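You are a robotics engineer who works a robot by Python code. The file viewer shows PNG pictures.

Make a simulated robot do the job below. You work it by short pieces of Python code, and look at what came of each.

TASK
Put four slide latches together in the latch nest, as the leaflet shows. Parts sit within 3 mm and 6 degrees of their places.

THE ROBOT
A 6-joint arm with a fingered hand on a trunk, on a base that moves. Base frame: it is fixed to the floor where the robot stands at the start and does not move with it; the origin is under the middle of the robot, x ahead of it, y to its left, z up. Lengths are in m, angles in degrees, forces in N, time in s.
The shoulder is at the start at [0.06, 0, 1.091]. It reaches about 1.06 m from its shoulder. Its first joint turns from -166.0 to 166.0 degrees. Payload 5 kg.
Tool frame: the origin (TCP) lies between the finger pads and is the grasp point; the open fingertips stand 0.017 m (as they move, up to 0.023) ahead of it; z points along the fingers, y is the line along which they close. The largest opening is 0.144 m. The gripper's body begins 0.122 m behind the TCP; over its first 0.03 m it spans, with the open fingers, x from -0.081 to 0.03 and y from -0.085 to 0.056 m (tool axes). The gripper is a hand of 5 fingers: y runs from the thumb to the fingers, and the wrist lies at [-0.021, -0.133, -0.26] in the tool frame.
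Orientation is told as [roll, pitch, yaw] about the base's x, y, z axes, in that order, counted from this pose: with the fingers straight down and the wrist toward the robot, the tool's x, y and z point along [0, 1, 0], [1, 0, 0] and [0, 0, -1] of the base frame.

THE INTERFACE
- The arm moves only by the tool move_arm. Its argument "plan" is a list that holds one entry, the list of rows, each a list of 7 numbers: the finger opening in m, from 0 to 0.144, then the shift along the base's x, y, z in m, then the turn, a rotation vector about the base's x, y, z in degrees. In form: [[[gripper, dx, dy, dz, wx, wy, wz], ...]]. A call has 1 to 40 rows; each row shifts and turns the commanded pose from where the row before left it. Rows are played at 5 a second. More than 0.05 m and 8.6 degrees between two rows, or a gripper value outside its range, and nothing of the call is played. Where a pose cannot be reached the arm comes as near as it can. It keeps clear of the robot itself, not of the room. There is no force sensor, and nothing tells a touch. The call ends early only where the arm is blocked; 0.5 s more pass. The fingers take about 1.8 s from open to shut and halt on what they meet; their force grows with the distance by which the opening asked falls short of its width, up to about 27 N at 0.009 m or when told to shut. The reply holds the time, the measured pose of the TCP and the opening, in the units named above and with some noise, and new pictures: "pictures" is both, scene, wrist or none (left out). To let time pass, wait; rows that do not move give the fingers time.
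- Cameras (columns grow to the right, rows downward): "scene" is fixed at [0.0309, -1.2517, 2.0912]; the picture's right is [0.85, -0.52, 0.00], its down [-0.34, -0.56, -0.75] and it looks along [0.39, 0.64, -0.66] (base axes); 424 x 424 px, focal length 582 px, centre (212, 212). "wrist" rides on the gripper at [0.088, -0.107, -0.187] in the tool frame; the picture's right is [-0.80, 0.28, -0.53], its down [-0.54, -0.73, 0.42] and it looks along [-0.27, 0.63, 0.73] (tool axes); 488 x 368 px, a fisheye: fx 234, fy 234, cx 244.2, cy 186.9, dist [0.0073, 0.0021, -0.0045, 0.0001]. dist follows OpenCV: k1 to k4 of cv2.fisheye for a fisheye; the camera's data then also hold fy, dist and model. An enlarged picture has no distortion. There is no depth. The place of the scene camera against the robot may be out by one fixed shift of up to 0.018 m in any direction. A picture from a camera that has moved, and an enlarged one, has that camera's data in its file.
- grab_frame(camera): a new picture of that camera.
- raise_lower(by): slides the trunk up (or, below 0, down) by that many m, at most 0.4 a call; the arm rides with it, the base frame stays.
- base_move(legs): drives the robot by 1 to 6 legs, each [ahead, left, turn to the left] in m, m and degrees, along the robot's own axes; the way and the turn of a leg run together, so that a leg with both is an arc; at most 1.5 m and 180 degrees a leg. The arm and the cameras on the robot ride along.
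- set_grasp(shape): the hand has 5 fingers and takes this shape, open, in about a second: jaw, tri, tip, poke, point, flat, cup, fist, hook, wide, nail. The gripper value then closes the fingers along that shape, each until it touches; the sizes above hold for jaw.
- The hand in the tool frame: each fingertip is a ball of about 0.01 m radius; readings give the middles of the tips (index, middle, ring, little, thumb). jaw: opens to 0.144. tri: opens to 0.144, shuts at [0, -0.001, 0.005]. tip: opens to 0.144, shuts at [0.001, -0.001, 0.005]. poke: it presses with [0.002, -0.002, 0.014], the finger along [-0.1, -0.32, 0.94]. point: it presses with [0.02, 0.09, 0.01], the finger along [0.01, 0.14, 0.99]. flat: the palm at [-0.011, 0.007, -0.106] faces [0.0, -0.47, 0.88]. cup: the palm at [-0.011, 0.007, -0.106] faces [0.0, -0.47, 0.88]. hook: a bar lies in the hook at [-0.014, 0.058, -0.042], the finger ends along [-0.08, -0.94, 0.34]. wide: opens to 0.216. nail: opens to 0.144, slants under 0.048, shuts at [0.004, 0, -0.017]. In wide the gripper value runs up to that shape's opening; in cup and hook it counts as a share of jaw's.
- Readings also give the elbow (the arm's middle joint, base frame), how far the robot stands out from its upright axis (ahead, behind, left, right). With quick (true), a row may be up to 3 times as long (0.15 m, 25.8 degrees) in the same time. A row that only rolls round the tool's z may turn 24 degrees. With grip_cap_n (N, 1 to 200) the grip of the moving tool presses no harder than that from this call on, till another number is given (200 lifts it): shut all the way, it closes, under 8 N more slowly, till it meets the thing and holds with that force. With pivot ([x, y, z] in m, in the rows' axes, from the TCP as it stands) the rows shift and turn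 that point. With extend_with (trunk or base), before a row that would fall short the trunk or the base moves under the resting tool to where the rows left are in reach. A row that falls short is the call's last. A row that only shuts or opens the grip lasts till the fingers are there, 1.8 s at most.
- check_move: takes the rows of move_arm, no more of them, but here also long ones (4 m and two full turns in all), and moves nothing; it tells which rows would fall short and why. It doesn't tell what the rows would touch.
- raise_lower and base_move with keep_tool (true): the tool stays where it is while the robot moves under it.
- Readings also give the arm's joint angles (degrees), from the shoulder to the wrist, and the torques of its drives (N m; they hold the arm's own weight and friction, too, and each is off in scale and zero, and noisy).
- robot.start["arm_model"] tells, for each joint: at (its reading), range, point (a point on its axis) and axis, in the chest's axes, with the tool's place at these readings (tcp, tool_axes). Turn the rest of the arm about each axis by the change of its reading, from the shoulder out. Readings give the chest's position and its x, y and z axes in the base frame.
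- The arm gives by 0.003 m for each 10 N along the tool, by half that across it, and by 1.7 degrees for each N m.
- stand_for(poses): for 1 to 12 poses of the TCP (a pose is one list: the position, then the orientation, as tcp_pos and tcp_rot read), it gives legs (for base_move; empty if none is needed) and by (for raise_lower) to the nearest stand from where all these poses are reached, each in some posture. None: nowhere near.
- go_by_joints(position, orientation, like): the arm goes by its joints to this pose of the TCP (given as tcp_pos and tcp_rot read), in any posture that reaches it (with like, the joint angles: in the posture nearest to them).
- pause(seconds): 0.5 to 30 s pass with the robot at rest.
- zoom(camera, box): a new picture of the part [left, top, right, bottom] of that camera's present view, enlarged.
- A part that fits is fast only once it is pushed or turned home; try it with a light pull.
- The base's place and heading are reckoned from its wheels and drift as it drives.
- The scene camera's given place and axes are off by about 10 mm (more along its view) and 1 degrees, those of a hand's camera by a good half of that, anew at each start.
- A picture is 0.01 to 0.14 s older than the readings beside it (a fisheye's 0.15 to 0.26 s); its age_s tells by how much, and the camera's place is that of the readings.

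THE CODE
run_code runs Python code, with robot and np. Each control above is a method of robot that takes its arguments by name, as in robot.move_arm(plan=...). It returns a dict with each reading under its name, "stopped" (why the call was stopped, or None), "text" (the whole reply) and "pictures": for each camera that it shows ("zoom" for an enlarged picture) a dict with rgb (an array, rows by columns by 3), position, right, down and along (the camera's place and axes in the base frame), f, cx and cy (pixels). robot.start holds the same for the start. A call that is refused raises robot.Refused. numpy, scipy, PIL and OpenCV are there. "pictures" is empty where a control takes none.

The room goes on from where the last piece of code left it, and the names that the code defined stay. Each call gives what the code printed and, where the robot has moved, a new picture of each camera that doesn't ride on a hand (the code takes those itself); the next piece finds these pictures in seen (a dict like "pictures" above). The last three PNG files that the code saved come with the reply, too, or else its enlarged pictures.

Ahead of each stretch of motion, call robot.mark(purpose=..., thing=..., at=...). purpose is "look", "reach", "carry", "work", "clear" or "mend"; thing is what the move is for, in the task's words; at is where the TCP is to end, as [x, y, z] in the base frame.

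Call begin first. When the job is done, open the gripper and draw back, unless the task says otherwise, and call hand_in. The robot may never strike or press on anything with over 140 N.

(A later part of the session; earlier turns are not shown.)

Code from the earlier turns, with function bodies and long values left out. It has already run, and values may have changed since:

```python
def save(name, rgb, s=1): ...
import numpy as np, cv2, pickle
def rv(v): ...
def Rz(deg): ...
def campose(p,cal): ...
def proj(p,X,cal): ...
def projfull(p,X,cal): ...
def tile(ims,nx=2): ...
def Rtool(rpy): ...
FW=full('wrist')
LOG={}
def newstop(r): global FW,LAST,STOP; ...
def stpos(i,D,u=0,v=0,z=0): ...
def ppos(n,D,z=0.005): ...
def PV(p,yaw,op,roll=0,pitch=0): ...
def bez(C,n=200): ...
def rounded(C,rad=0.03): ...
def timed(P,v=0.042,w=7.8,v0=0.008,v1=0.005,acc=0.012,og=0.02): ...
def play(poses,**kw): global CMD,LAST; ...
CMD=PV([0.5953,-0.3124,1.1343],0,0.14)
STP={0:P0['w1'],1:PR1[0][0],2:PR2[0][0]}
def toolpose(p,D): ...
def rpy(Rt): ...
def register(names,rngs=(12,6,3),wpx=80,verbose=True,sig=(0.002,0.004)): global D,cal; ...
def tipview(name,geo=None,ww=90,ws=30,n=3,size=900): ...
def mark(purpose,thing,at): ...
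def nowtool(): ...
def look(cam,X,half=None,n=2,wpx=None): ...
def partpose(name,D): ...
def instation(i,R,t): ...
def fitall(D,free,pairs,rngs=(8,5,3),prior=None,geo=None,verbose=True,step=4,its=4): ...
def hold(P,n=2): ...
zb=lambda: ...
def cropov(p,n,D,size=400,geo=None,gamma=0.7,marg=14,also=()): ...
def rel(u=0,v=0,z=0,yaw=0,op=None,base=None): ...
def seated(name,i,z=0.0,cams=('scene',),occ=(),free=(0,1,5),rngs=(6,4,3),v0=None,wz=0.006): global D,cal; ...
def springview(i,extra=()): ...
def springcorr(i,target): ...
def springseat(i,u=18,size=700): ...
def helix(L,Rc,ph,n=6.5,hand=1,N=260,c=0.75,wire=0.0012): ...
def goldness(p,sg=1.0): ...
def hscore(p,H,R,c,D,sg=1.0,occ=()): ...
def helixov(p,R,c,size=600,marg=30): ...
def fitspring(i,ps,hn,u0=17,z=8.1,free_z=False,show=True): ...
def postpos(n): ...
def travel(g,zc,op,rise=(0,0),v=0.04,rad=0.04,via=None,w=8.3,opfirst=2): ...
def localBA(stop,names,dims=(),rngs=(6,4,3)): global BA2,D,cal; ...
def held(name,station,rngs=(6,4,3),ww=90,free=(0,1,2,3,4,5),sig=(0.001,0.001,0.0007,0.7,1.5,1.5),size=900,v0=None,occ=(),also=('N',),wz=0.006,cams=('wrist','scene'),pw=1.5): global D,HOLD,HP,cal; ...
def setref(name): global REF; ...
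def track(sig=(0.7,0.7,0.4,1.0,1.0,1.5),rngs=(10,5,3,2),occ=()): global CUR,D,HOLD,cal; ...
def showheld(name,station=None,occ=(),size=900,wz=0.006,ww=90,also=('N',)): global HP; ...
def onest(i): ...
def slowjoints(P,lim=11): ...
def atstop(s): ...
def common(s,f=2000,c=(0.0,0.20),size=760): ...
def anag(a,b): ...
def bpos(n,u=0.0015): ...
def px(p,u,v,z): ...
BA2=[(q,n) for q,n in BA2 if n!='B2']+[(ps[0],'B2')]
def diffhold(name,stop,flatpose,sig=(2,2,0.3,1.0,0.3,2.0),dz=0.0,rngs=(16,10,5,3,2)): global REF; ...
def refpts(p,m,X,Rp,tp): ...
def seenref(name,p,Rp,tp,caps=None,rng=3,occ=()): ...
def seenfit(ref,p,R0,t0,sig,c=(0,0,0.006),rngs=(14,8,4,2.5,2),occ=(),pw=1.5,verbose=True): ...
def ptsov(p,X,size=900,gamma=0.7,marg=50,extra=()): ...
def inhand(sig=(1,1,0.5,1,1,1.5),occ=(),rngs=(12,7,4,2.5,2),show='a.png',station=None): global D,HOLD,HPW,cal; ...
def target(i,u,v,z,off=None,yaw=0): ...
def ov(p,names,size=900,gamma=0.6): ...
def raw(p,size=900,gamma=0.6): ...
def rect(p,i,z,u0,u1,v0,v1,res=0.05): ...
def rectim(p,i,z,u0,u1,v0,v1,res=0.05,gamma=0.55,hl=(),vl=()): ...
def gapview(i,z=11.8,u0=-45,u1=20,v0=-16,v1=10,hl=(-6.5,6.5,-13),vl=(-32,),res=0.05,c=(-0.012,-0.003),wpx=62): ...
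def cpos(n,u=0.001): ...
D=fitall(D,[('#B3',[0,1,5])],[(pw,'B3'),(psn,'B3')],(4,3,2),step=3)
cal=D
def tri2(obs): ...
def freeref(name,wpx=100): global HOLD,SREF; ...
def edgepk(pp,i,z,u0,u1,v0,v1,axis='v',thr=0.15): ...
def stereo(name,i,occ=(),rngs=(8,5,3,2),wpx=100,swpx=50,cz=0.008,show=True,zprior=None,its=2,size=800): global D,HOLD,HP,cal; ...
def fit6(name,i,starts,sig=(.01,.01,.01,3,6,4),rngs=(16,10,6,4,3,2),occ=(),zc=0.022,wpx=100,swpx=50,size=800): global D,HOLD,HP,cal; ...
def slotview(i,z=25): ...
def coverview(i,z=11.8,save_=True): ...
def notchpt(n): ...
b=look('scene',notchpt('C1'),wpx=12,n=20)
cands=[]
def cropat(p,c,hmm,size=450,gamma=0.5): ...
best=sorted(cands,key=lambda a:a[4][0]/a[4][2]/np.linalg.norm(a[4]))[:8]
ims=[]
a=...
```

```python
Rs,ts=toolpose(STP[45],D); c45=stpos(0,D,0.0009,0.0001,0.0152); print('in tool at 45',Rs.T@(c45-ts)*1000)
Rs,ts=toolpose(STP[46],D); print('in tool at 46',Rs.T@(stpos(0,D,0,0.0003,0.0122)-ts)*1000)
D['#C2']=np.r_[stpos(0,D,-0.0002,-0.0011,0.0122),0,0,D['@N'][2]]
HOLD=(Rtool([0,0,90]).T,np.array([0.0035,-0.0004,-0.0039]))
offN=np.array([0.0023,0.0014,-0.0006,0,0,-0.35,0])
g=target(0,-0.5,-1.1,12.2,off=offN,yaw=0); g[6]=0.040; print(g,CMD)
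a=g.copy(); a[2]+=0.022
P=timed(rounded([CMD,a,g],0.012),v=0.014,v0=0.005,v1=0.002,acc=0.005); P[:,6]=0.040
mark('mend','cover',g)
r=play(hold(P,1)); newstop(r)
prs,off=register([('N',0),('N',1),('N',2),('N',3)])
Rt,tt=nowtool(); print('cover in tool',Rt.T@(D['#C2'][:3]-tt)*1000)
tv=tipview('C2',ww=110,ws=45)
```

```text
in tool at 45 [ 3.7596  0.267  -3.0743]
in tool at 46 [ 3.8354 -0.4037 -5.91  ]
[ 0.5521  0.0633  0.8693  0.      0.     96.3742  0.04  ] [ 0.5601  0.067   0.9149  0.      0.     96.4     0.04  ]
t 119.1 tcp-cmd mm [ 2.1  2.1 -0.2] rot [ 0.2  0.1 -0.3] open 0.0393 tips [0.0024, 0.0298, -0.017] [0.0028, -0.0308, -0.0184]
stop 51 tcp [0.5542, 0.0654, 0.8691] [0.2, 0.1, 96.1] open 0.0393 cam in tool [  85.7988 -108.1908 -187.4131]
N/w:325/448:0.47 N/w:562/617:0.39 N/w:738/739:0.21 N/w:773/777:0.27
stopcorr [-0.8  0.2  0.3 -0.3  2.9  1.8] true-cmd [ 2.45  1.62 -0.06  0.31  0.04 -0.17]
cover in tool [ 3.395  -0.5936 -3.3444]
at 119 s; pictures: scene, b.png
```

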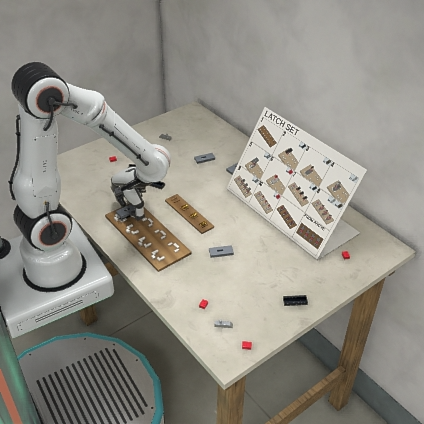

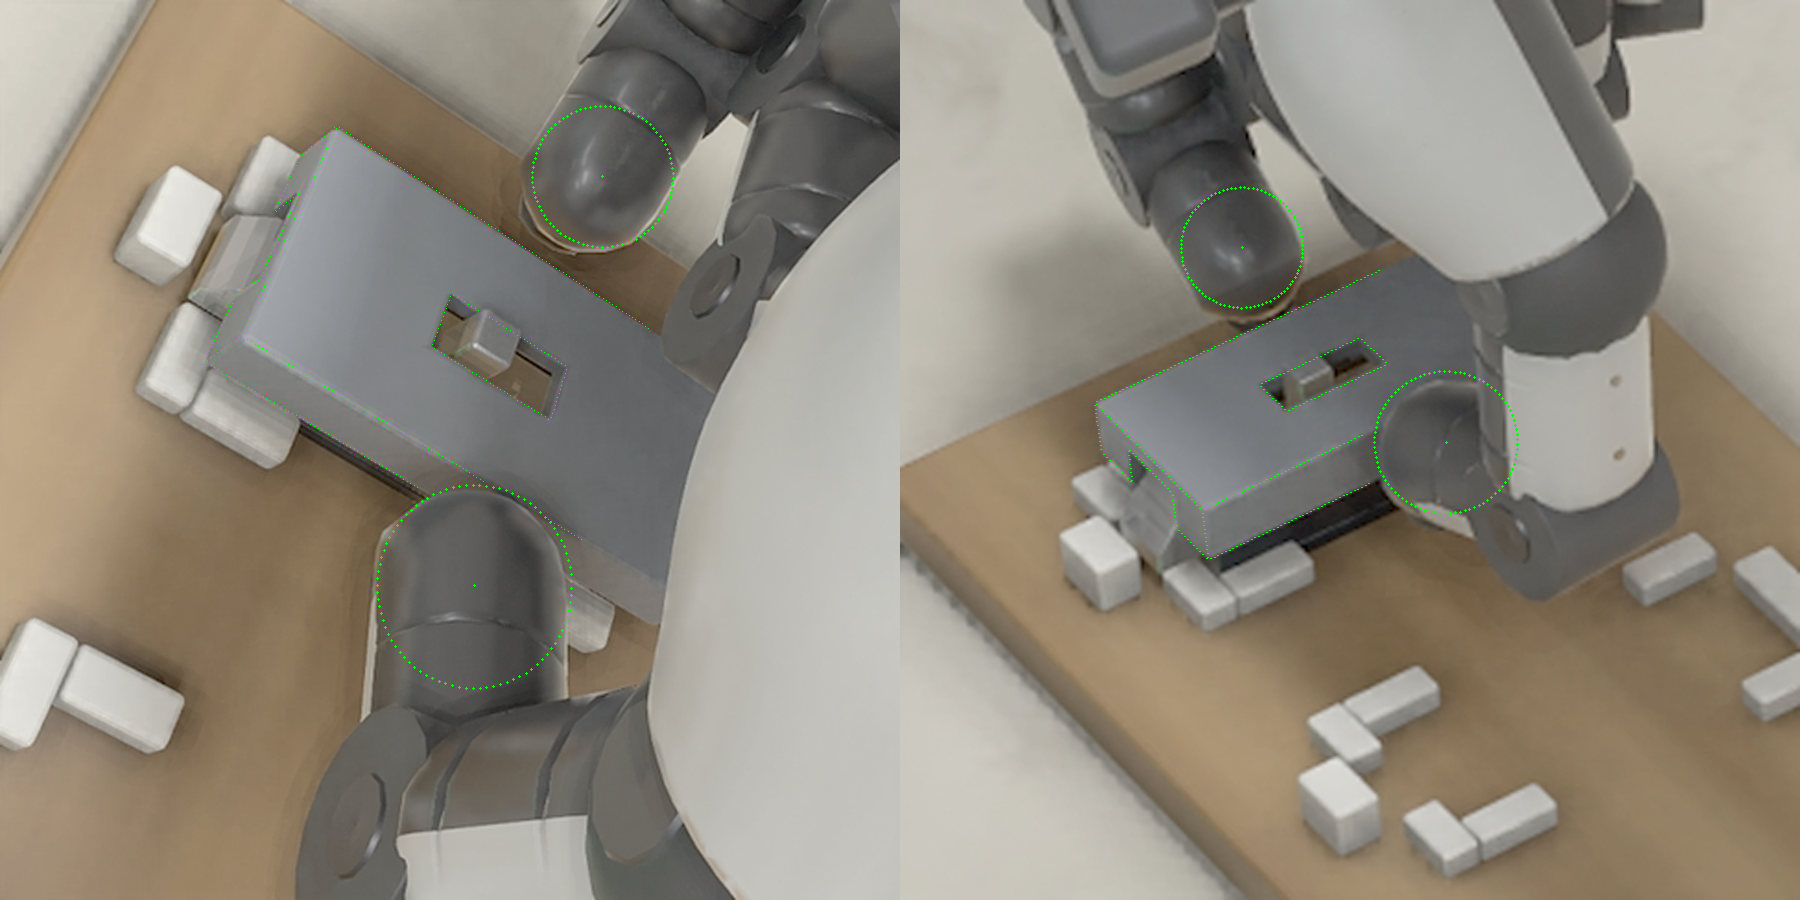

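```python
src='''
def tilted(base,pivot,u=0,v=0,z=0,ru=0,rv_=0,yaw=0,op=None):
    Rn=Rz(D['@N'][2]); R=Rn@rv(np.radians([ru,rv_,yaw]))@Rn.T; g=base.copy()
    g[:3]=pivot+R@(base[:3]-pivot)+Rn@np.array([u,v,z])/1000; e=rpy(R@Rtool(base[3:6])); e[2]=base[5]+(e[2]-base[5]+180)%360-180; g[3:6]=e
    if op is not None: g[6]=op
    return g
def covermeas(i,z=12.0):
    """corner heights and place of a cover from the parallax of both cameras"""
    pw=look('wrist',stpos(i,D,u=-0.010,v=-0.004,z=0.014),wpx=100,n=4); ps=look('scene',stpos(i,D,u=-0.008,z=0.014),wpx=38,n=12)
    save('a.png',np.vstack([rectim(pp,i,z,-46,38,-26,28,0.08,hl=(-16,-13,13,16),vl=(-35,-31.5,32.5,35)) for pp in (pw,ps)]))
    for nm,pp in (('w',pw),('s',ps)):
        print(nm,'near bottom',edgepk(pp,i,z,-33,-27,-22,-11,thr=0.3),edgepk(pp,i,z,-17,-11,-22,-11,thr=0.3),edgepk(pp,i,z,22,28,-22,-11,thr=0.3))
        print(nm,'far top',edgepk(pp,i,z+10.2,-33,-27,9,20,thr=0.3),edgepk(pp,i,z+10.2,13,19,9,20,thr=0.3))
        print(nm,'front bottom',edgepk(pp,i,z,-39,-32,-14,-9,'u',thr=0.3),'slot u',edgepk(pp,i,z+10.2,-16,11,-3,-2,'u',thr=0.4))
    return pw,ps
'''
open('lib10.py','w').write(src); exec(src)
piv=D['#C2'][:3]-off[:3]
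g=rel(0,0,-0.5,op=0); r=play([g,g],grip_cap_n=10)
b0=CMD.copy(); BASE=b0; PIV=piv
P=np.array([tilted(b0,piv,-0.2,0,-0.2,1.5,-0.6),tilted(b0,piv,-0.4,0,-0.6,3,-1.2)])
r=play(hold(P,1)); newstop(r); print(r['joint torques'])
prs,off=register([('N',0),('N',1),('N',2),('N',3)])
pw,ps=covermeas(0)
```

```text
t 120.8 tcp-cmd mm [1.7 2.2 0.2] rot [ 0.1  0.2 -0.3] open 0.0248 tips [0.003, 0.0216, -0.0161] [0.0016, -0.0264, -0.0179]
t 121.8 tcp-cmd mm [2.1 2.3 0.8] rot [-0.1  0.1 -0.2] open 0.0245 tips [0.003, 0.0216, -0.0161] [0.0016, -0.0264, -0.0179]
stop 52 tcp [0.5539, 0.0658, 0.8692] [-1.3, -2.9, 96.2] open 0.0245 cam in tool [  86.0352 -108.6986 -187.437 ]
[1.16, -13.02, 0.08, -9.68, 0.6, 1.19, -0.09]
N/w:326/453:0.52 N/w:587/635:0.55 N/w:711/716:0.35 N/w:773/777:0.38
stopcorr [-0.5  0.2 -0.2  0.8  0.   1.5] true-cmd [ 2.74  1.94  1.   -0.   -0.19 -0.16]
w near bottom [(-13.85, 0.27), (-18.5, 0.34), (-20.15, 0.16), (-21.6, 0.13)] [(-18.3, 0.84), (-19.65, 0.6)] [(-12.05, 0.07), (-12.8, 0.09), (-17.55, 0.19), (-18.0, 0.15), (-18.5, 0.07), (-19.5, 0.16), (-20.8, 0.11)]
w far top [(13.5, 0.53)] [(14.55, 0.24)]
w front bottom [(-38.4, 0.14), (-37.5, 0.09), (-36.95, 0.11), (-35.55, 0.07), (-32.95, 0.21)] slot u [(-13.15, 0.52), (-10.05, 0.27), (-1.95, 0.31), (5.2, 0.24)]
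s near bottom [(-20.0, 0.35), (-20.8, 0.5)] [(-19.85, 0.4), (-21.65, 0.14)] [(-11.75, 0.06), (-13.55, 0.09)]
s far top [(13.05, 0.21)] [(19.85, 0.05), (14.3, 0.1)]
s front bottom [(-38.35, 0.06), (-37.35, 0.05), (-35.9, 0.04), (-34.15, 0.03), (-33.65, 0.02), (-32.95, 0.03), (-32.25, 0.02)] slot u [(-13.35, 0.31), (-10.9, 0.13), (-8.65, 0.21), (-2.25, 0.31), (4.95, 0.13)]
at 122 s; pictures: scene, a.png
```

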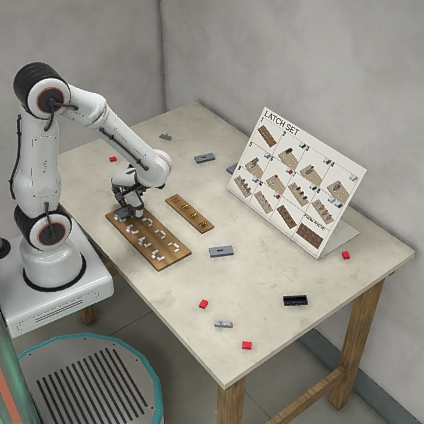

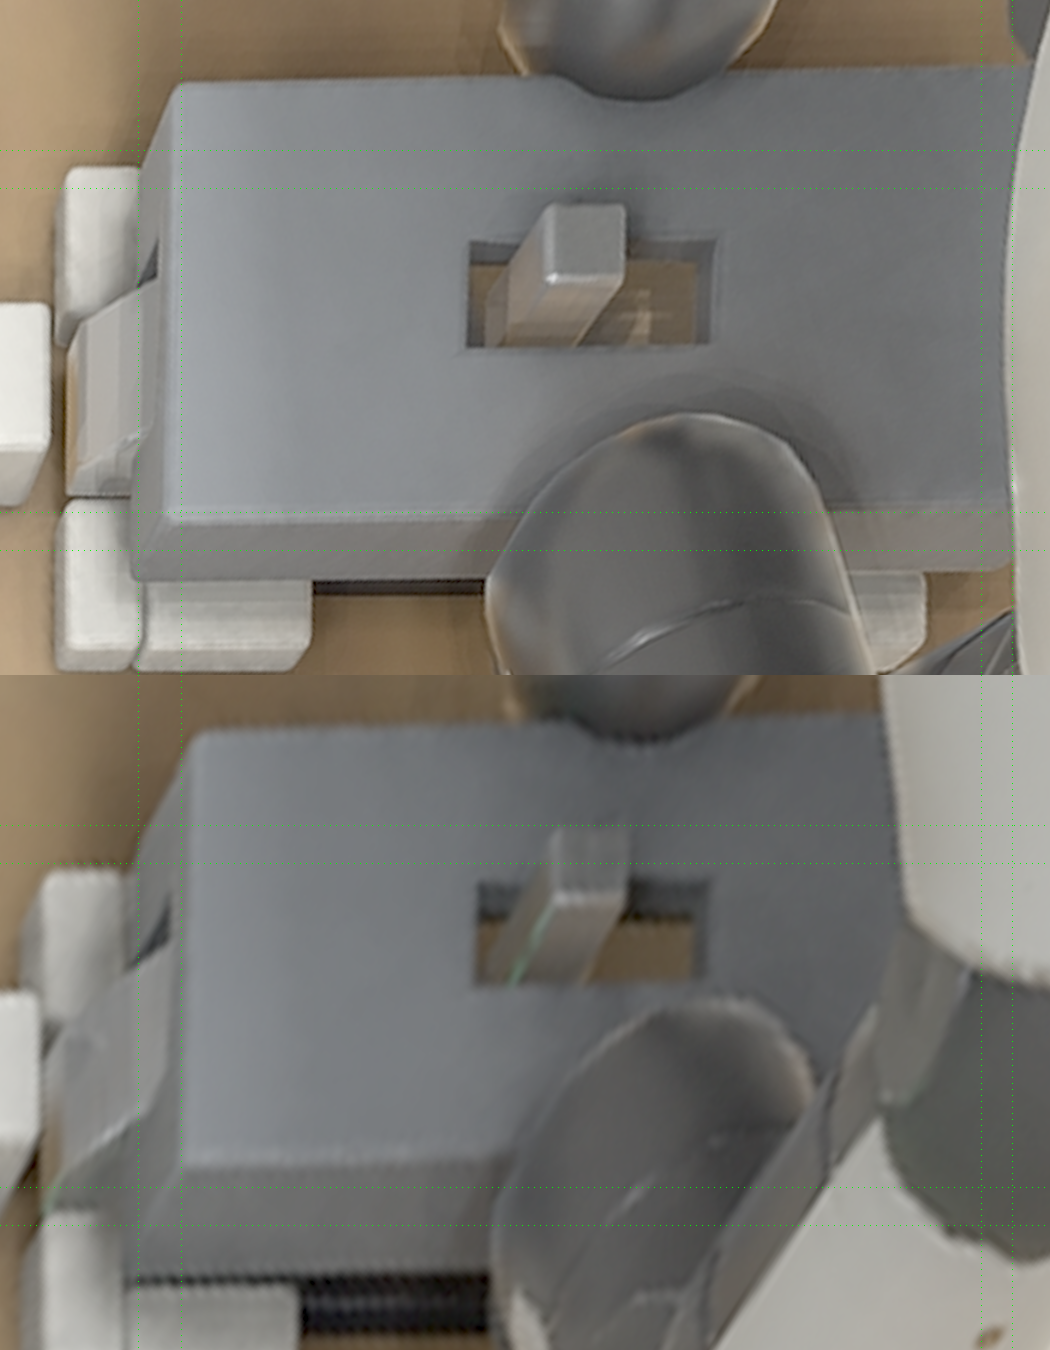

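```python
fit6('C2',0,[(0.3,-0.3,9,0,0.3),(0.3,-0.3,8,-1,0.3),(0.3,-0.8,10,-1,0.5)],zc=0.014,rngs=(10,6,4,3,2))
print(HOLD[1]*1000)
```

```text
C2/w:274/312:0.28 C2/s:150/155:0.29
[ 0.55  0.03  9.54  5.15 -1.81  0.05]
C2/w:274/312:0.28 C2/s:150/155:0.29
[ 0.55  0.03  9.54  5.15 -1.81  0.04]
C2/w:274/312:0.28 C2/s:150/155:0.30
[ 0.55  0.03  9.54  5.15 -1.81  0.04]
[ 2.6135  0.0829 -0.6823]
at 122 s; pictures: a.png
```

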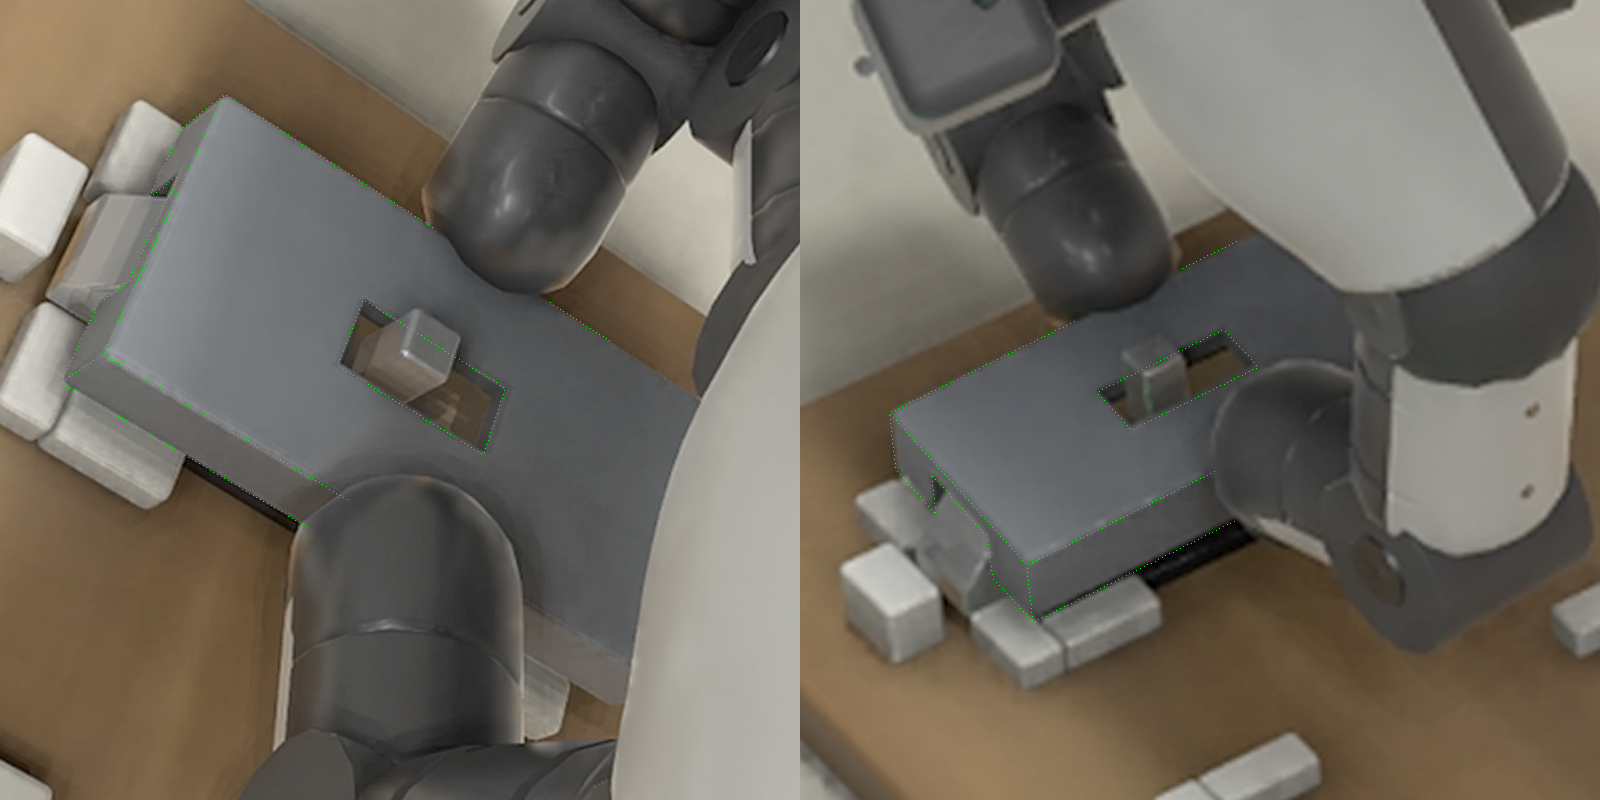

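```python
mark('work','cover',tilted(BASE,PIV,0,0.5,-6))
P=np.array([tilted(BASE,PIV,-0.2,0.3,-1.8,1.8,-0.7),tilted(BASE,PIV,0,0.5,-3.4,0.6,-0.2),tilted(BASE,PIV,0,0.5,-5.2,0,0),tilted(BASE,PIV,0,0.3,-7,0,0),tilted(BASE,PIV,0,0.2,-8.5,0,0)])
r=play(hold(P,1),grip_cap_n=15); newstop(r); print(r['joint torques'])
prs,off=register([('N',0),('N',1),('N',2),('N',3)])
fit6('C2',0,[(0.3,-0.1,8,0,0.1),(0.3,-0.3,9,-1,0.3)],zc=0.014,rngs=(10,6,4,3,2))
```

```text
t 123.2 tcp-cmd mm [1.5 2.4 5.8] rot [-0.2  0.1 -0.5] open 0.027 tips [0.003, 0.0216, -0.0161] [0.0032, -0.0264, -0.0209]
stop 53 tcp [0.5536, 0.0659, 0.8661] [-0.2, 0.1, 95.9] open 0.027 cam in tool [  85.9292 -107.5957 -188.0136]
[0.97, -10.34, -0.27, -7.01, -0.22, -0.29, -0.27]
N/w:296/435:0.57 N/w:563/631:0.48 N/w:714/719:0.33 N/w:754/758:0.41
stopcorr [-0.1 -0.2  0.8 -1.4  1.4  1.4] true-cmd [ 2.45  1.73  6.77 -0.06  0.13 -0.41]
C2/w:272/306:0.34 C2/s:137/143:0.28
[ 0.56 -0.23  9.17  1.62 -2.22  0.13]
C2/w:272/306:0.34 C2/s:137/143:0.28
[ 0.56 -0.23  9.17  1.62 -2.22  0.13]
at 123 s; pictures: scene, a.png
```

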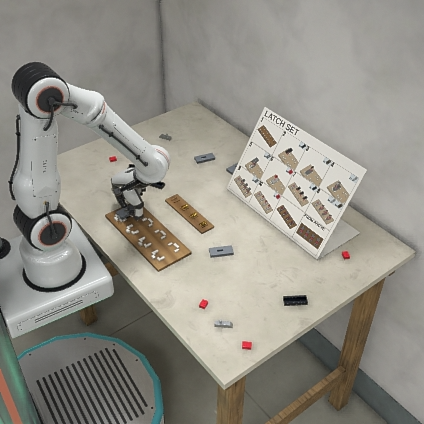

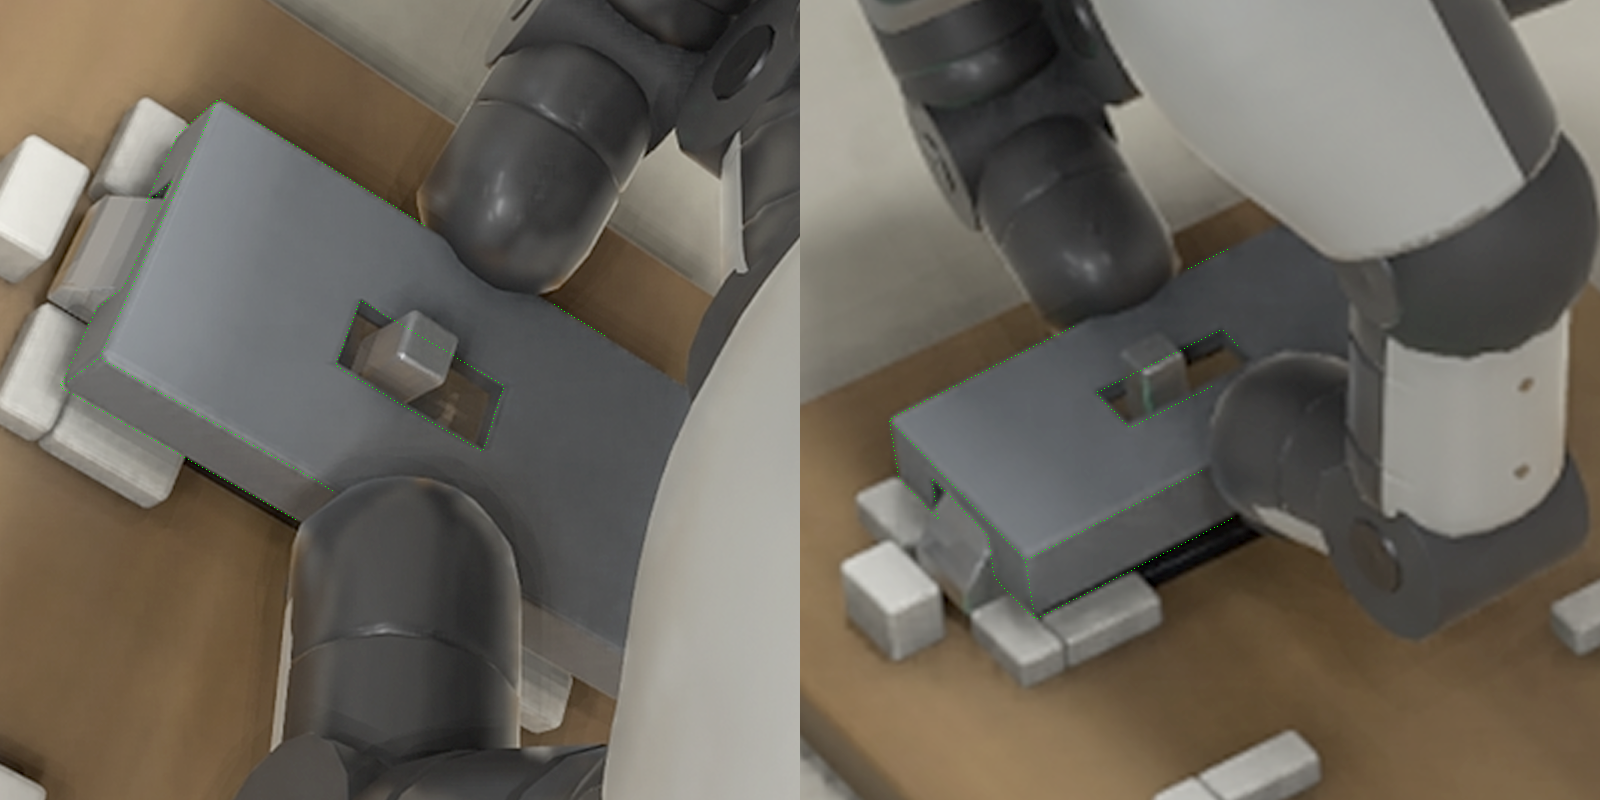

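```python
P=np.array([tilted(BASE,PIV,0,0.1,-10,-0.4,0.7),tilted(BASE,PIV,0,0,-11.5,-0.8,1.4),tilted(BASE,PIV,0,0,-13,-1,2)])
r=play(hold(P,1),grip_cap_n=27); newstop(r); print(r['joint torques'])
prs,off=register([('N',0),('N',1),('N',2),('N',3)])
fit6('C2',0,[(0.3,-0.1,8,0,0.1),(0.3,-0.3,9,-2,0.3)],zc=0.014,rngs=(10,6,4,3,2)); print(HOLD[1]*1000)
```

```text
t 124.2 tcp-cmd mm [2.1 2.7 9.2] rot [-0.5  0.1 -0.5] open 0.0281 tips [0.0058, 0.0217, -0.0161] [0.0046, -0.0258, -0.02]
stop 54 tcp [0.5541, 0.0659, 0.8649] [1.5, 1.1, 95.9] open 0.0281 cam in tool [  84.8685 -108.6179 -188.2928]
[1.36, -6.63, -0.21, -4.58, -1.19, -1.63, -0.61]
N/w:293/435:0.63 N/w:574/631:0.45 N/w:716/718:0.27 N/w:759/762:0.41
stopcorr [-1.8  0.4  0.1  1.6 -2.9  0.1] true-cmd [ 3.64  2.1  10.45 -0.6  -0.02 -0.62]
C2/w:280/305:0.29 C2/s:139/145:0.23
[ 0.56 -0.07  9.01  0.95 -2.1   0.5 ]
C2/w:280/305:0.29 C2/s:139/145:0.23
[ 0.56 -0.07  9.01  0.94 -2.11  0.5 ]
[ 3.7798  0.0723 -3.1922]
at 124 s; pictures: scene, a.png
```

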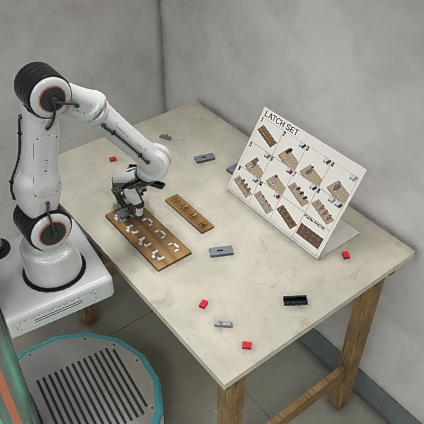

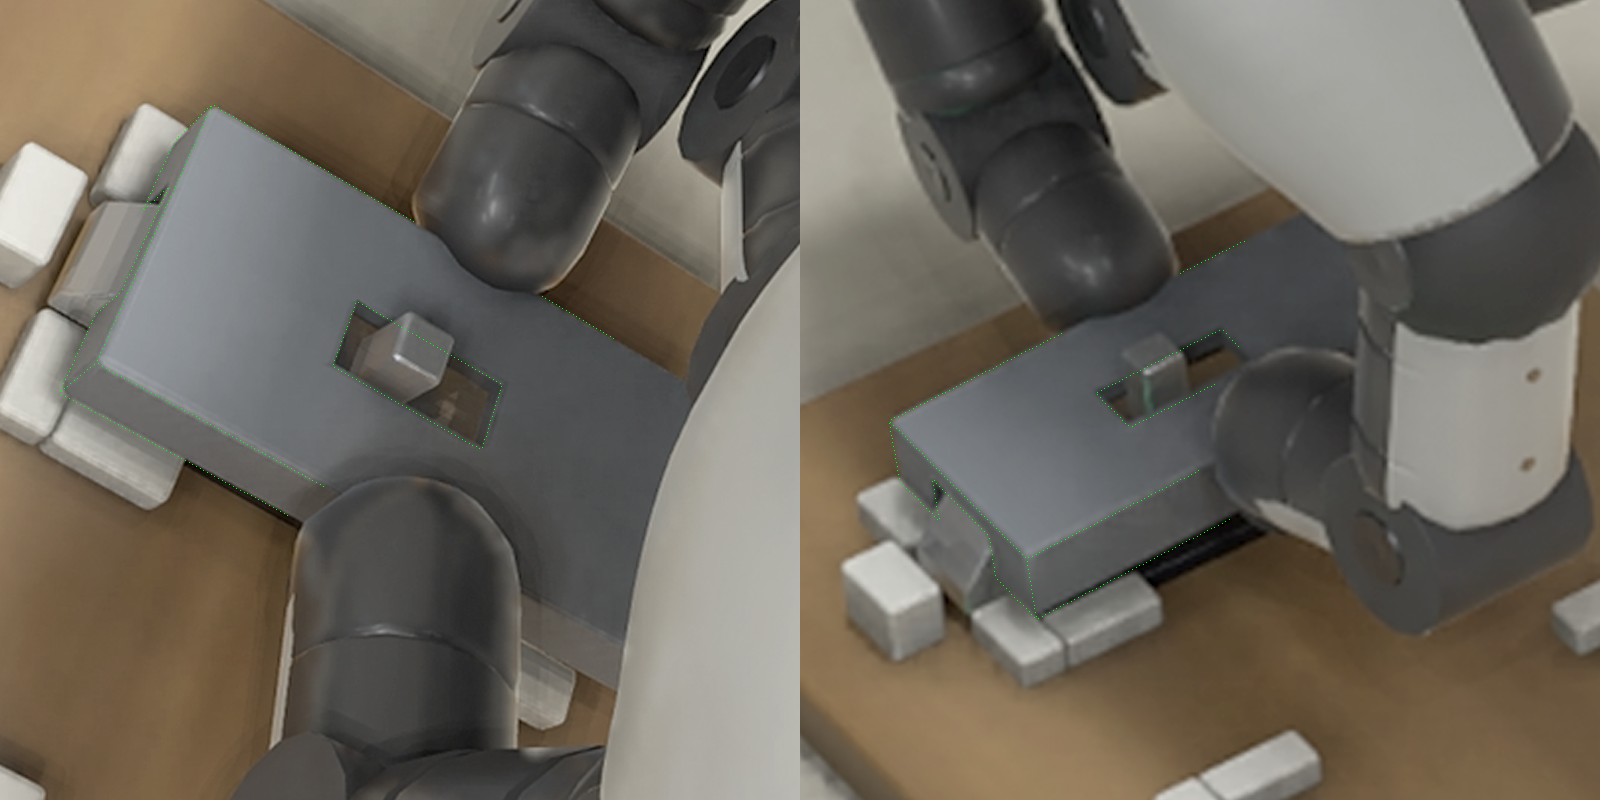

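```python
top=PV(stpos(0,D,0.020,0.002,0.052),96.4,0.040)-np.array([0.002,0.0012,-0.0005,0,0,0,0])
mark('clear','cover',top)
P=np.array([tilted(BASE,PIV,0,0.3,-7.5,-0.5,1),tilted(BASE,PIV,0,0.5,-2.2,0,0),tilted(BASE,PIV,0,0.5,-2,0,0,op=0.040),tilted(BASE,PIV,0,0.5,-2,0,0,op=0.040)])
r=play(P)
a=rel(0,0,24)
P=timed(rounded([CMD,a,top],0.012),v=0.016,v0=0.005,v1=0.005,acc=0.006); P[:,6]=0.040
r=play(P); newstop(r)
prs,off=register([('N',0),('N',1),('N',2),('N',3)])
fit6('C2',0,[(0.3,-0.1,8,0,0.1),(0.3,-0.3,9,-2,0.3)],zc=0.014,rngs=(10,6,4,3,2),wpx=85)
ps=look('scene',stpos(0,D,z=0.012),wpx=32,n=16); save('b.png',raw(ps,1000,0.55))
```

```text
t 126.2 tcp-cmd mm [ 0.6  2.  -1. ] rot [ 0.1  0.3 -0.3] open 0.04 tips [0.0031, 0.0298, -0.0164] [0.0021, -0.031, -0.0181]
t 127.7 tcp-cmd mm [ 2.8  0.9 -0.5] rot [ 0.1  0.3 -0.3] open 0.04 tips [0.0031, 0.0298, -0.0164] [0.0021, -0.031, -0.0181]
stop 55 tcp [0.5719, 0.0689, 0.9124] [0.1, 0.3, 96.1] open 0.04 cam in tool [  87.3609 -105.8274 -187.1963]
N/w:526/720:0.43 N/w:743/752:0.46 N/w:869/869:0.55 N/w:732/732:0.51
stopcorr [-1.6 -0.5 -1.1 -0.7  0.9  1.3] true-cmd [ 1.31  1.5  -2.02  0.12  0.31 -0.35]
C2/w:419/495:0.36 C2/s:250/259:0.23
[ 0.05 -0.42  9.52 -0.06 -2.47  0.34]
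C2/w:419/495:0.36 C2/s:250/259:0.23
[ 0.05 -0.42  9.52 -0.06 -2.47  0.34]
at 128 s; pictures: scene, a.png, b.png
```

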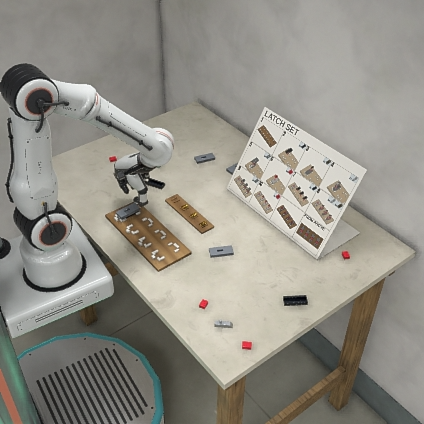

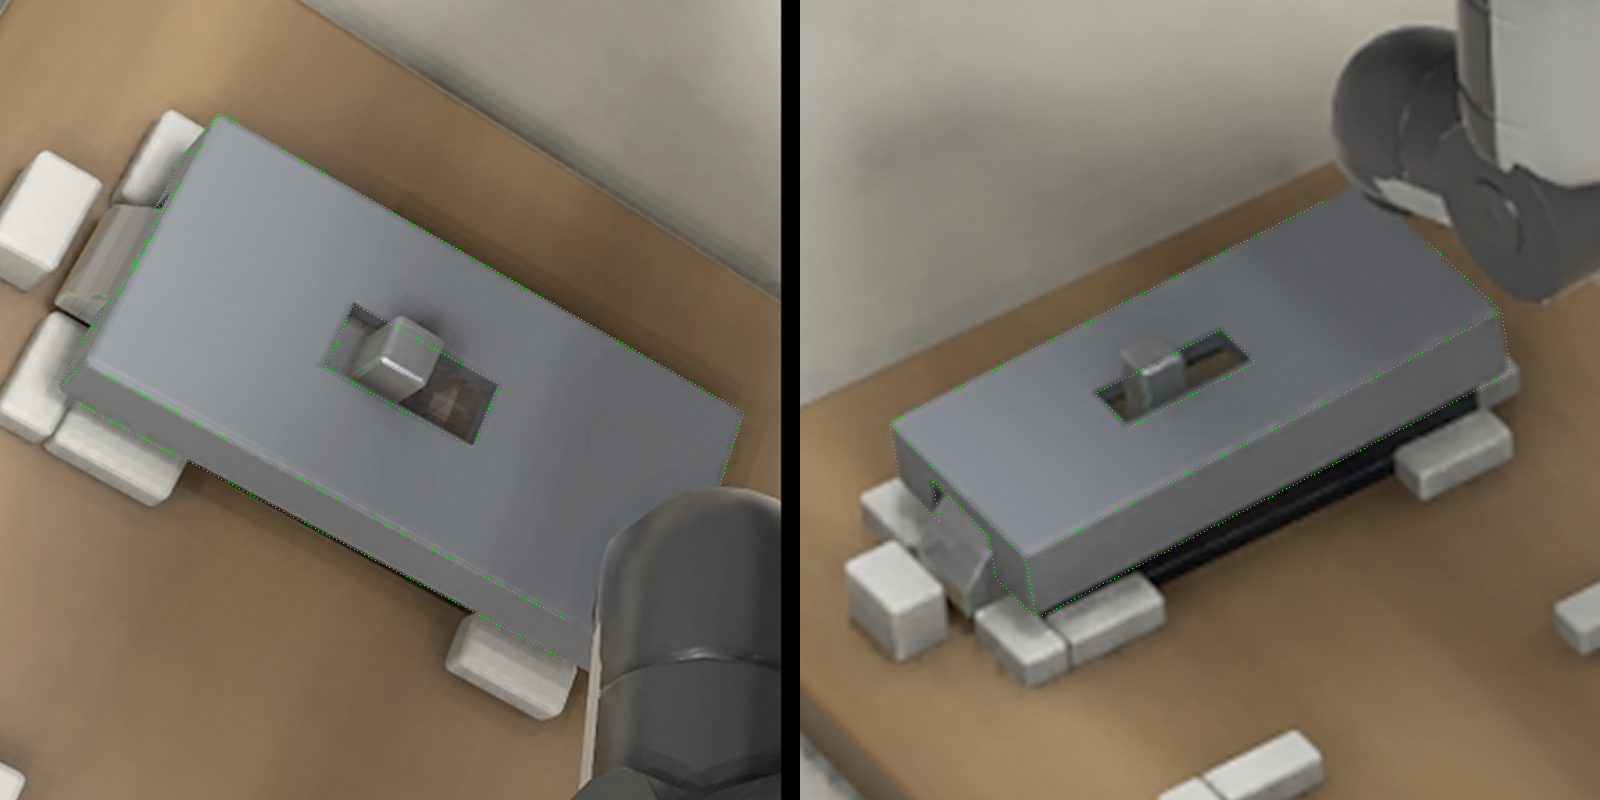

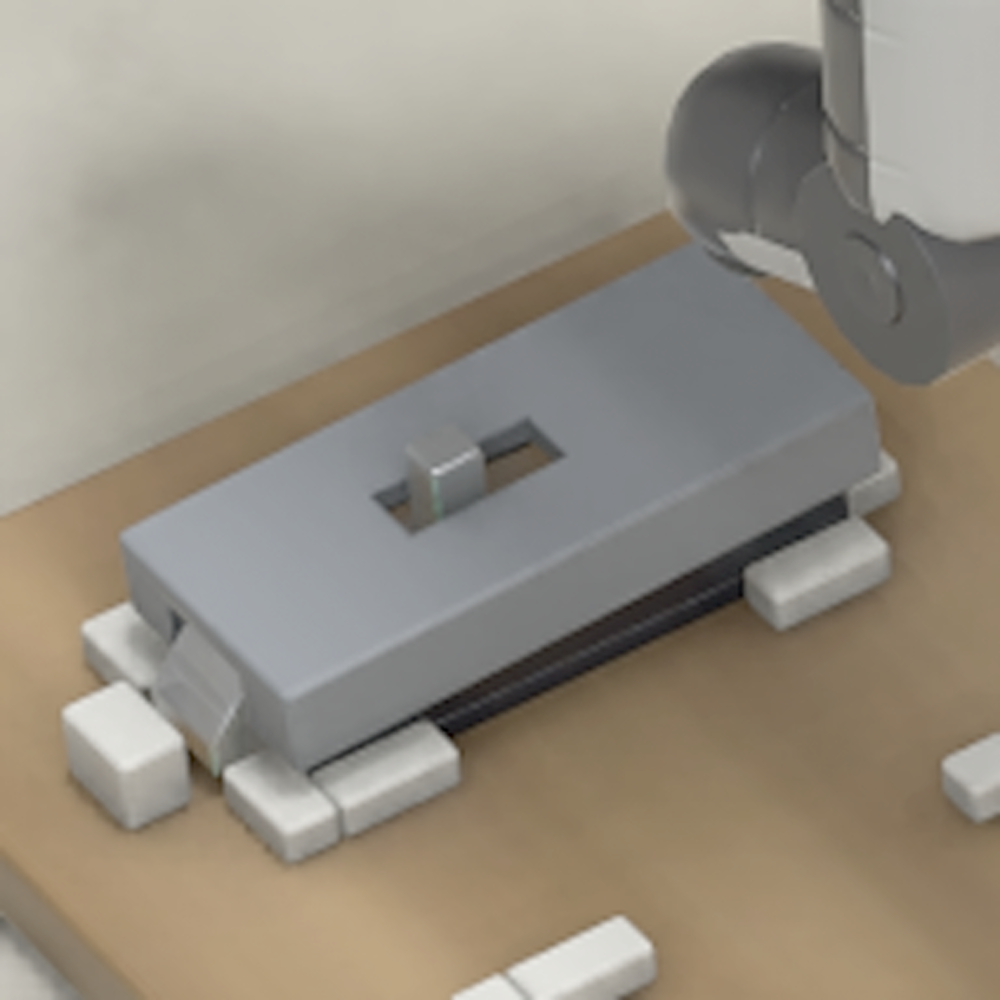

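```python
mark('work','cover',stpos(0,D,0.022,0.002,0.030))
r=robot.set_grasp(shape='poke'); print(r['text']); LAST=r; newstop(r)
prs,off=register([('N',0),('N',1),('N',2),('N',3)])
tv=tipview('C2',ww=130,ws=60); save('w.png',FW['rgb'],2)
```

```text
time_s: 129.3
tcp_pos: [0.5715, 0.0688, 0.9125]
tcp_rot: [0.0, 0.4, 96.2]
opening: 0.0
shape: poke
fingertips: [[0.0018, 0.0088, 0.007], [-0.0123, -0.0051, -0.0634], [-0.0348, -0.0104, -0.0703], [-0.0533, -0.0122, -0.0795], [0.0125, -0.0008, -0.0551]]
joint angles: [-5.1, -0.3, 0.0, 136.8, 29.4, 64.3, -140.4]
joint torques: [1.08, -14.49, -0.02, -12.59, 1.69, 1.73, -0.12]
elbow: [0.2956, -0.0864, 1.4458]
trunk travel left (down, up): [-0.5, 0.09]
robot x, y, heading: [0.1999, -0.0933, -0.3]
stands out: [0.474, 0.319, 0.319, 0.319]
chest position: [0.2001, -0.0893, 1.0922]
chest axes: [[1.0, -0.0034, -0.0004], [0.0034, 1.0, -0.0006], [0.0004, 0.0006, 1.0]]
stop 56 tcp [0.5715, 0.0688, 0.9125] [0.0, 0.4, 96.2] open 0.0 cam in tool [  88.1742 -107.4105 -187.6547]
N/w:480/754:0.68 N/w:739/747:0.37 N/w:877/877:0.35 N/w:737/737:0.38
stopcorr [ 0.2  1.6 -0.  -3.1 -2.9 -0.1] true-cmd [ 2.79  1.26 -0.49 -0.11  0.57 -0.37]
at 129 s; pictures: scene, b.png, w.png
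```

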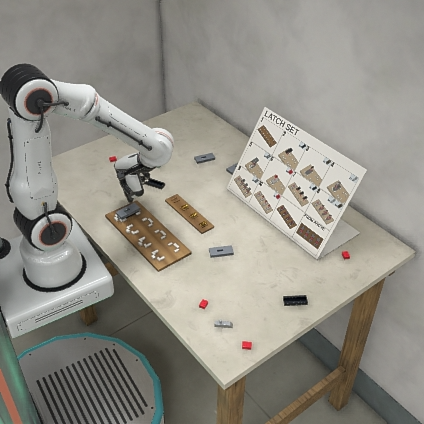

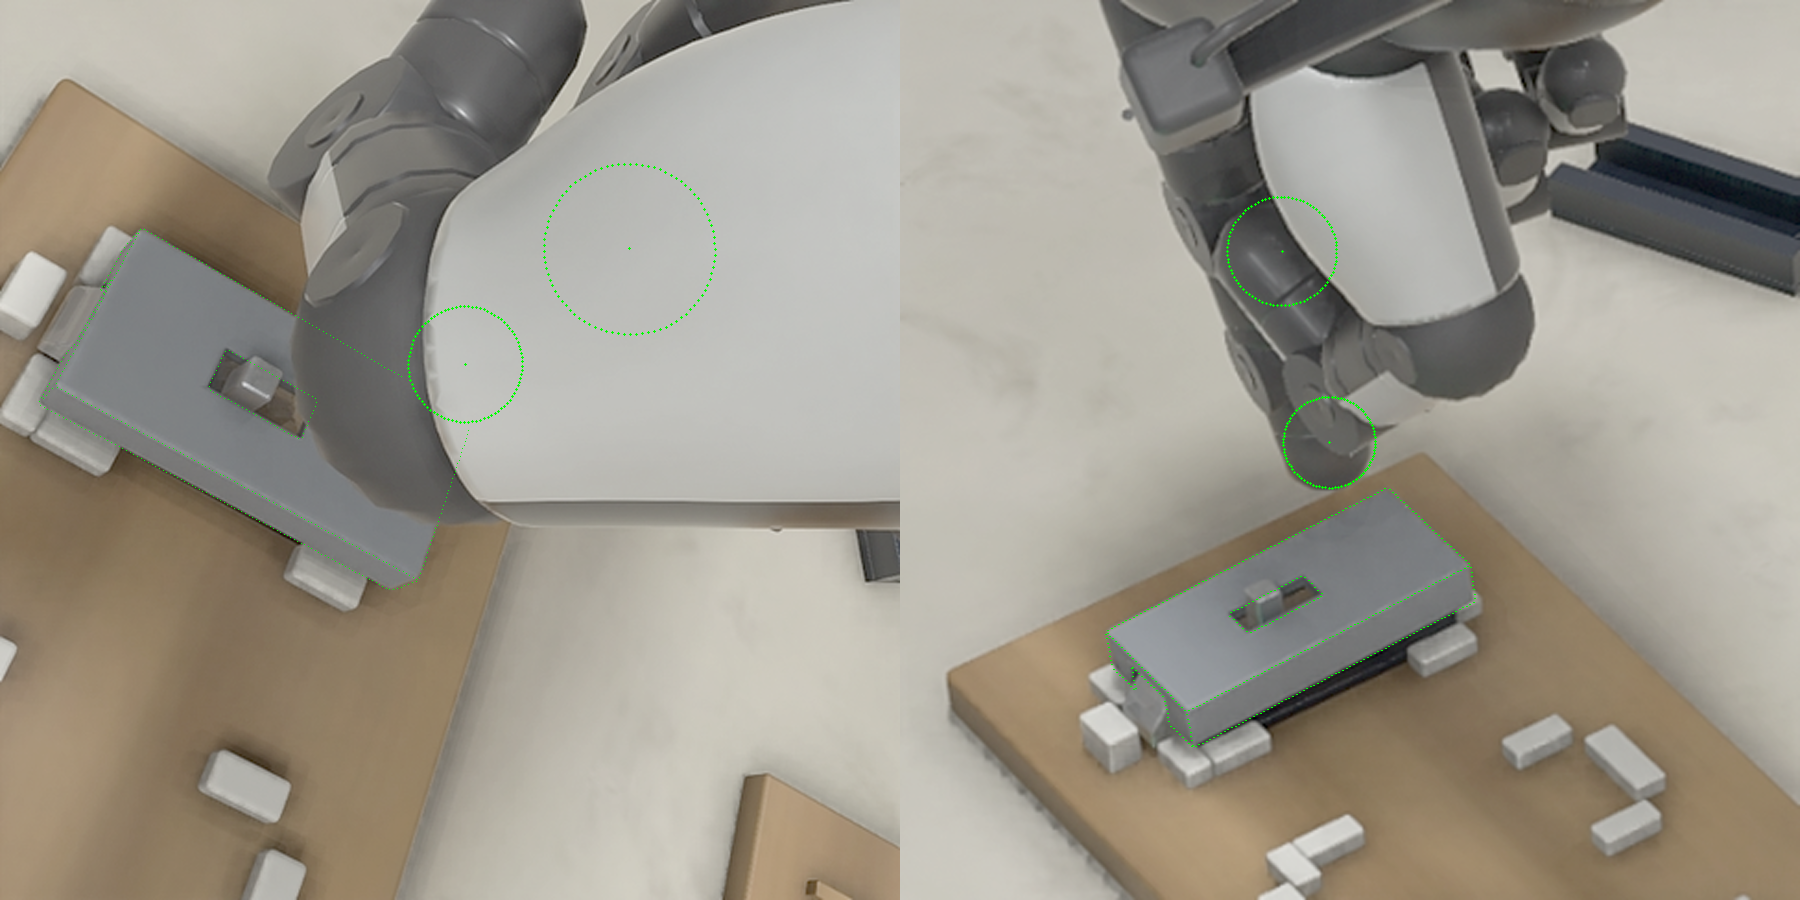

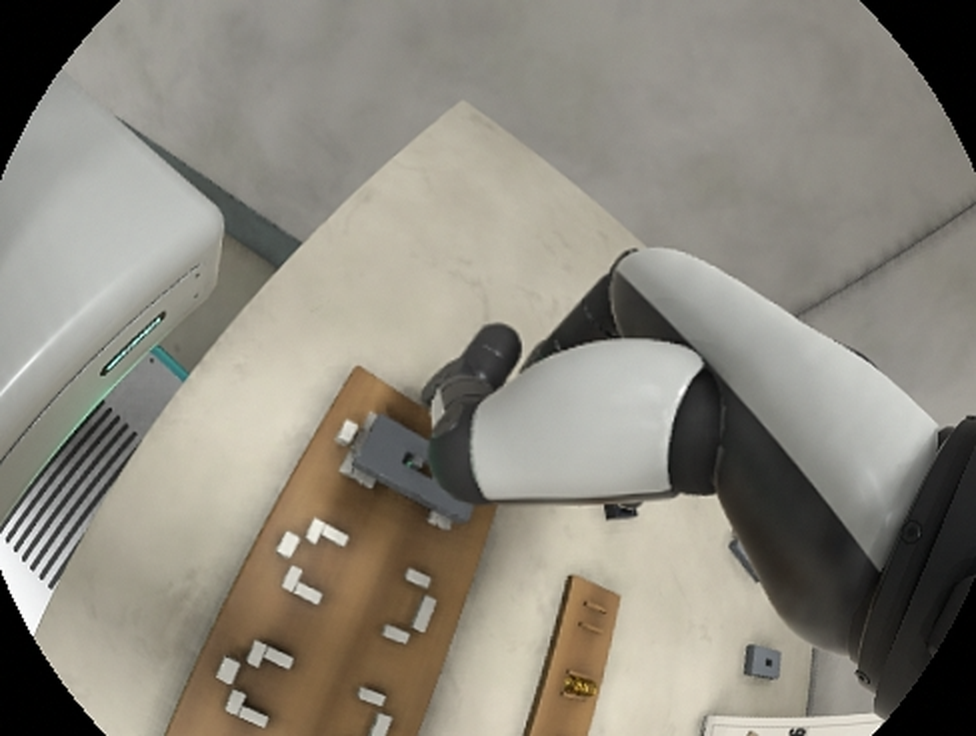

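```python
CMD[6]=0.0
offN=np.array([0.0023,0.0014,-0.0006,0,0,-0.35,0])
def pokePV(i,u,v,z):   # ball's lowest point at (u,v,z) mm of station i
    Rt=Rtool([0,0,96.0]); return PV(stpos(i,D,u/1000,v/1000,z/1000)-Rt@np.array([0.0018,0.0088,0.0165]),96.0,0)-offN
a=pokePV(0,19,0,25); g=pokePV(0,19,-0.5,20.5-9)
P=np.r_[timed(bez([CMD,pokePV(0,19,0,32),a]),v=0.008,v0=0.005,v1=0.007,acc=0.004),np.linspace(a,g,6)[1:]]
r=play(hold(P,1)); newstop(r); print(r['joint torques'])
prs,off=register([('N',1),('N',2),('N',3),('N',0)])
def scenefit(name,i,starts,free=(2,4),sig=(.001,.001,.01,3,6,1),size=1000,wpx=45):
    global D,cal
    ps=look('scene',stpos(i,D,z=0.014),wpx=wpx,n=12); ps['occ']=[]
    for z,pi in starts:
        G=dict(D); v0=D['#'+name].copy(); v0[2]=zb()+z/1000; v0[3]=0; v0[4]=pi; G['#'+name]=v0.copy()
        G=fitall(G,[('#'+name,list(free))],[(ps,name)],(8,5,3,2),step=3,prior=lambda G:(G['#'+name]-v0)/np.array(sig))
        print(np.round(instation(i,*partpose(name,G)),2))
    D=G; cal=D; save('a.png',tile([cropov(ps,name,G,size*3//4,gamma=0.6,marg=30),raw(ps,size*3//4,0.55)],2))
scenefit('C2',0,[(9.5,-2.4),(8,0)])
```

```text
t 131.7 tcp-cmd mm [3.1 3.3 7.7] rot [ 0.2  0.1 -0.6] open 0.0 tips [0.004, -0.0035, 0.0024] [0.01, -0.0049, -0.0579]
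stop 57 tcp [0.5738, 0.0599, 0.8967] [0.2, 0.1, 95.7] open 0.0 cam in tool [  87.2645 -107.8584 -187.9086]
[2.04, -7.63, -0.13, -5.41, -1.73, -1.45, -0.52]
N/w:706/710:0.60 N/w:823/823:0.51 N/w:665/665:0.49 N/w:462/631:0.56
stopcorr [ 0.1  0.1 -0.2  1.2 -0.4  2.7] true-cmd [ 3.45  3.56  8.51  0.07 -0.11 -0.48]
C2/s:132/278:0.24
[ 0.05 -0.42  7.55 -0.    0.87  0.34]
C2/s:132/278:0.24
[ 0.05 -0.42  7.55  0.    0.88  0.34]
at 132 s; pictures: scene, a.png
```

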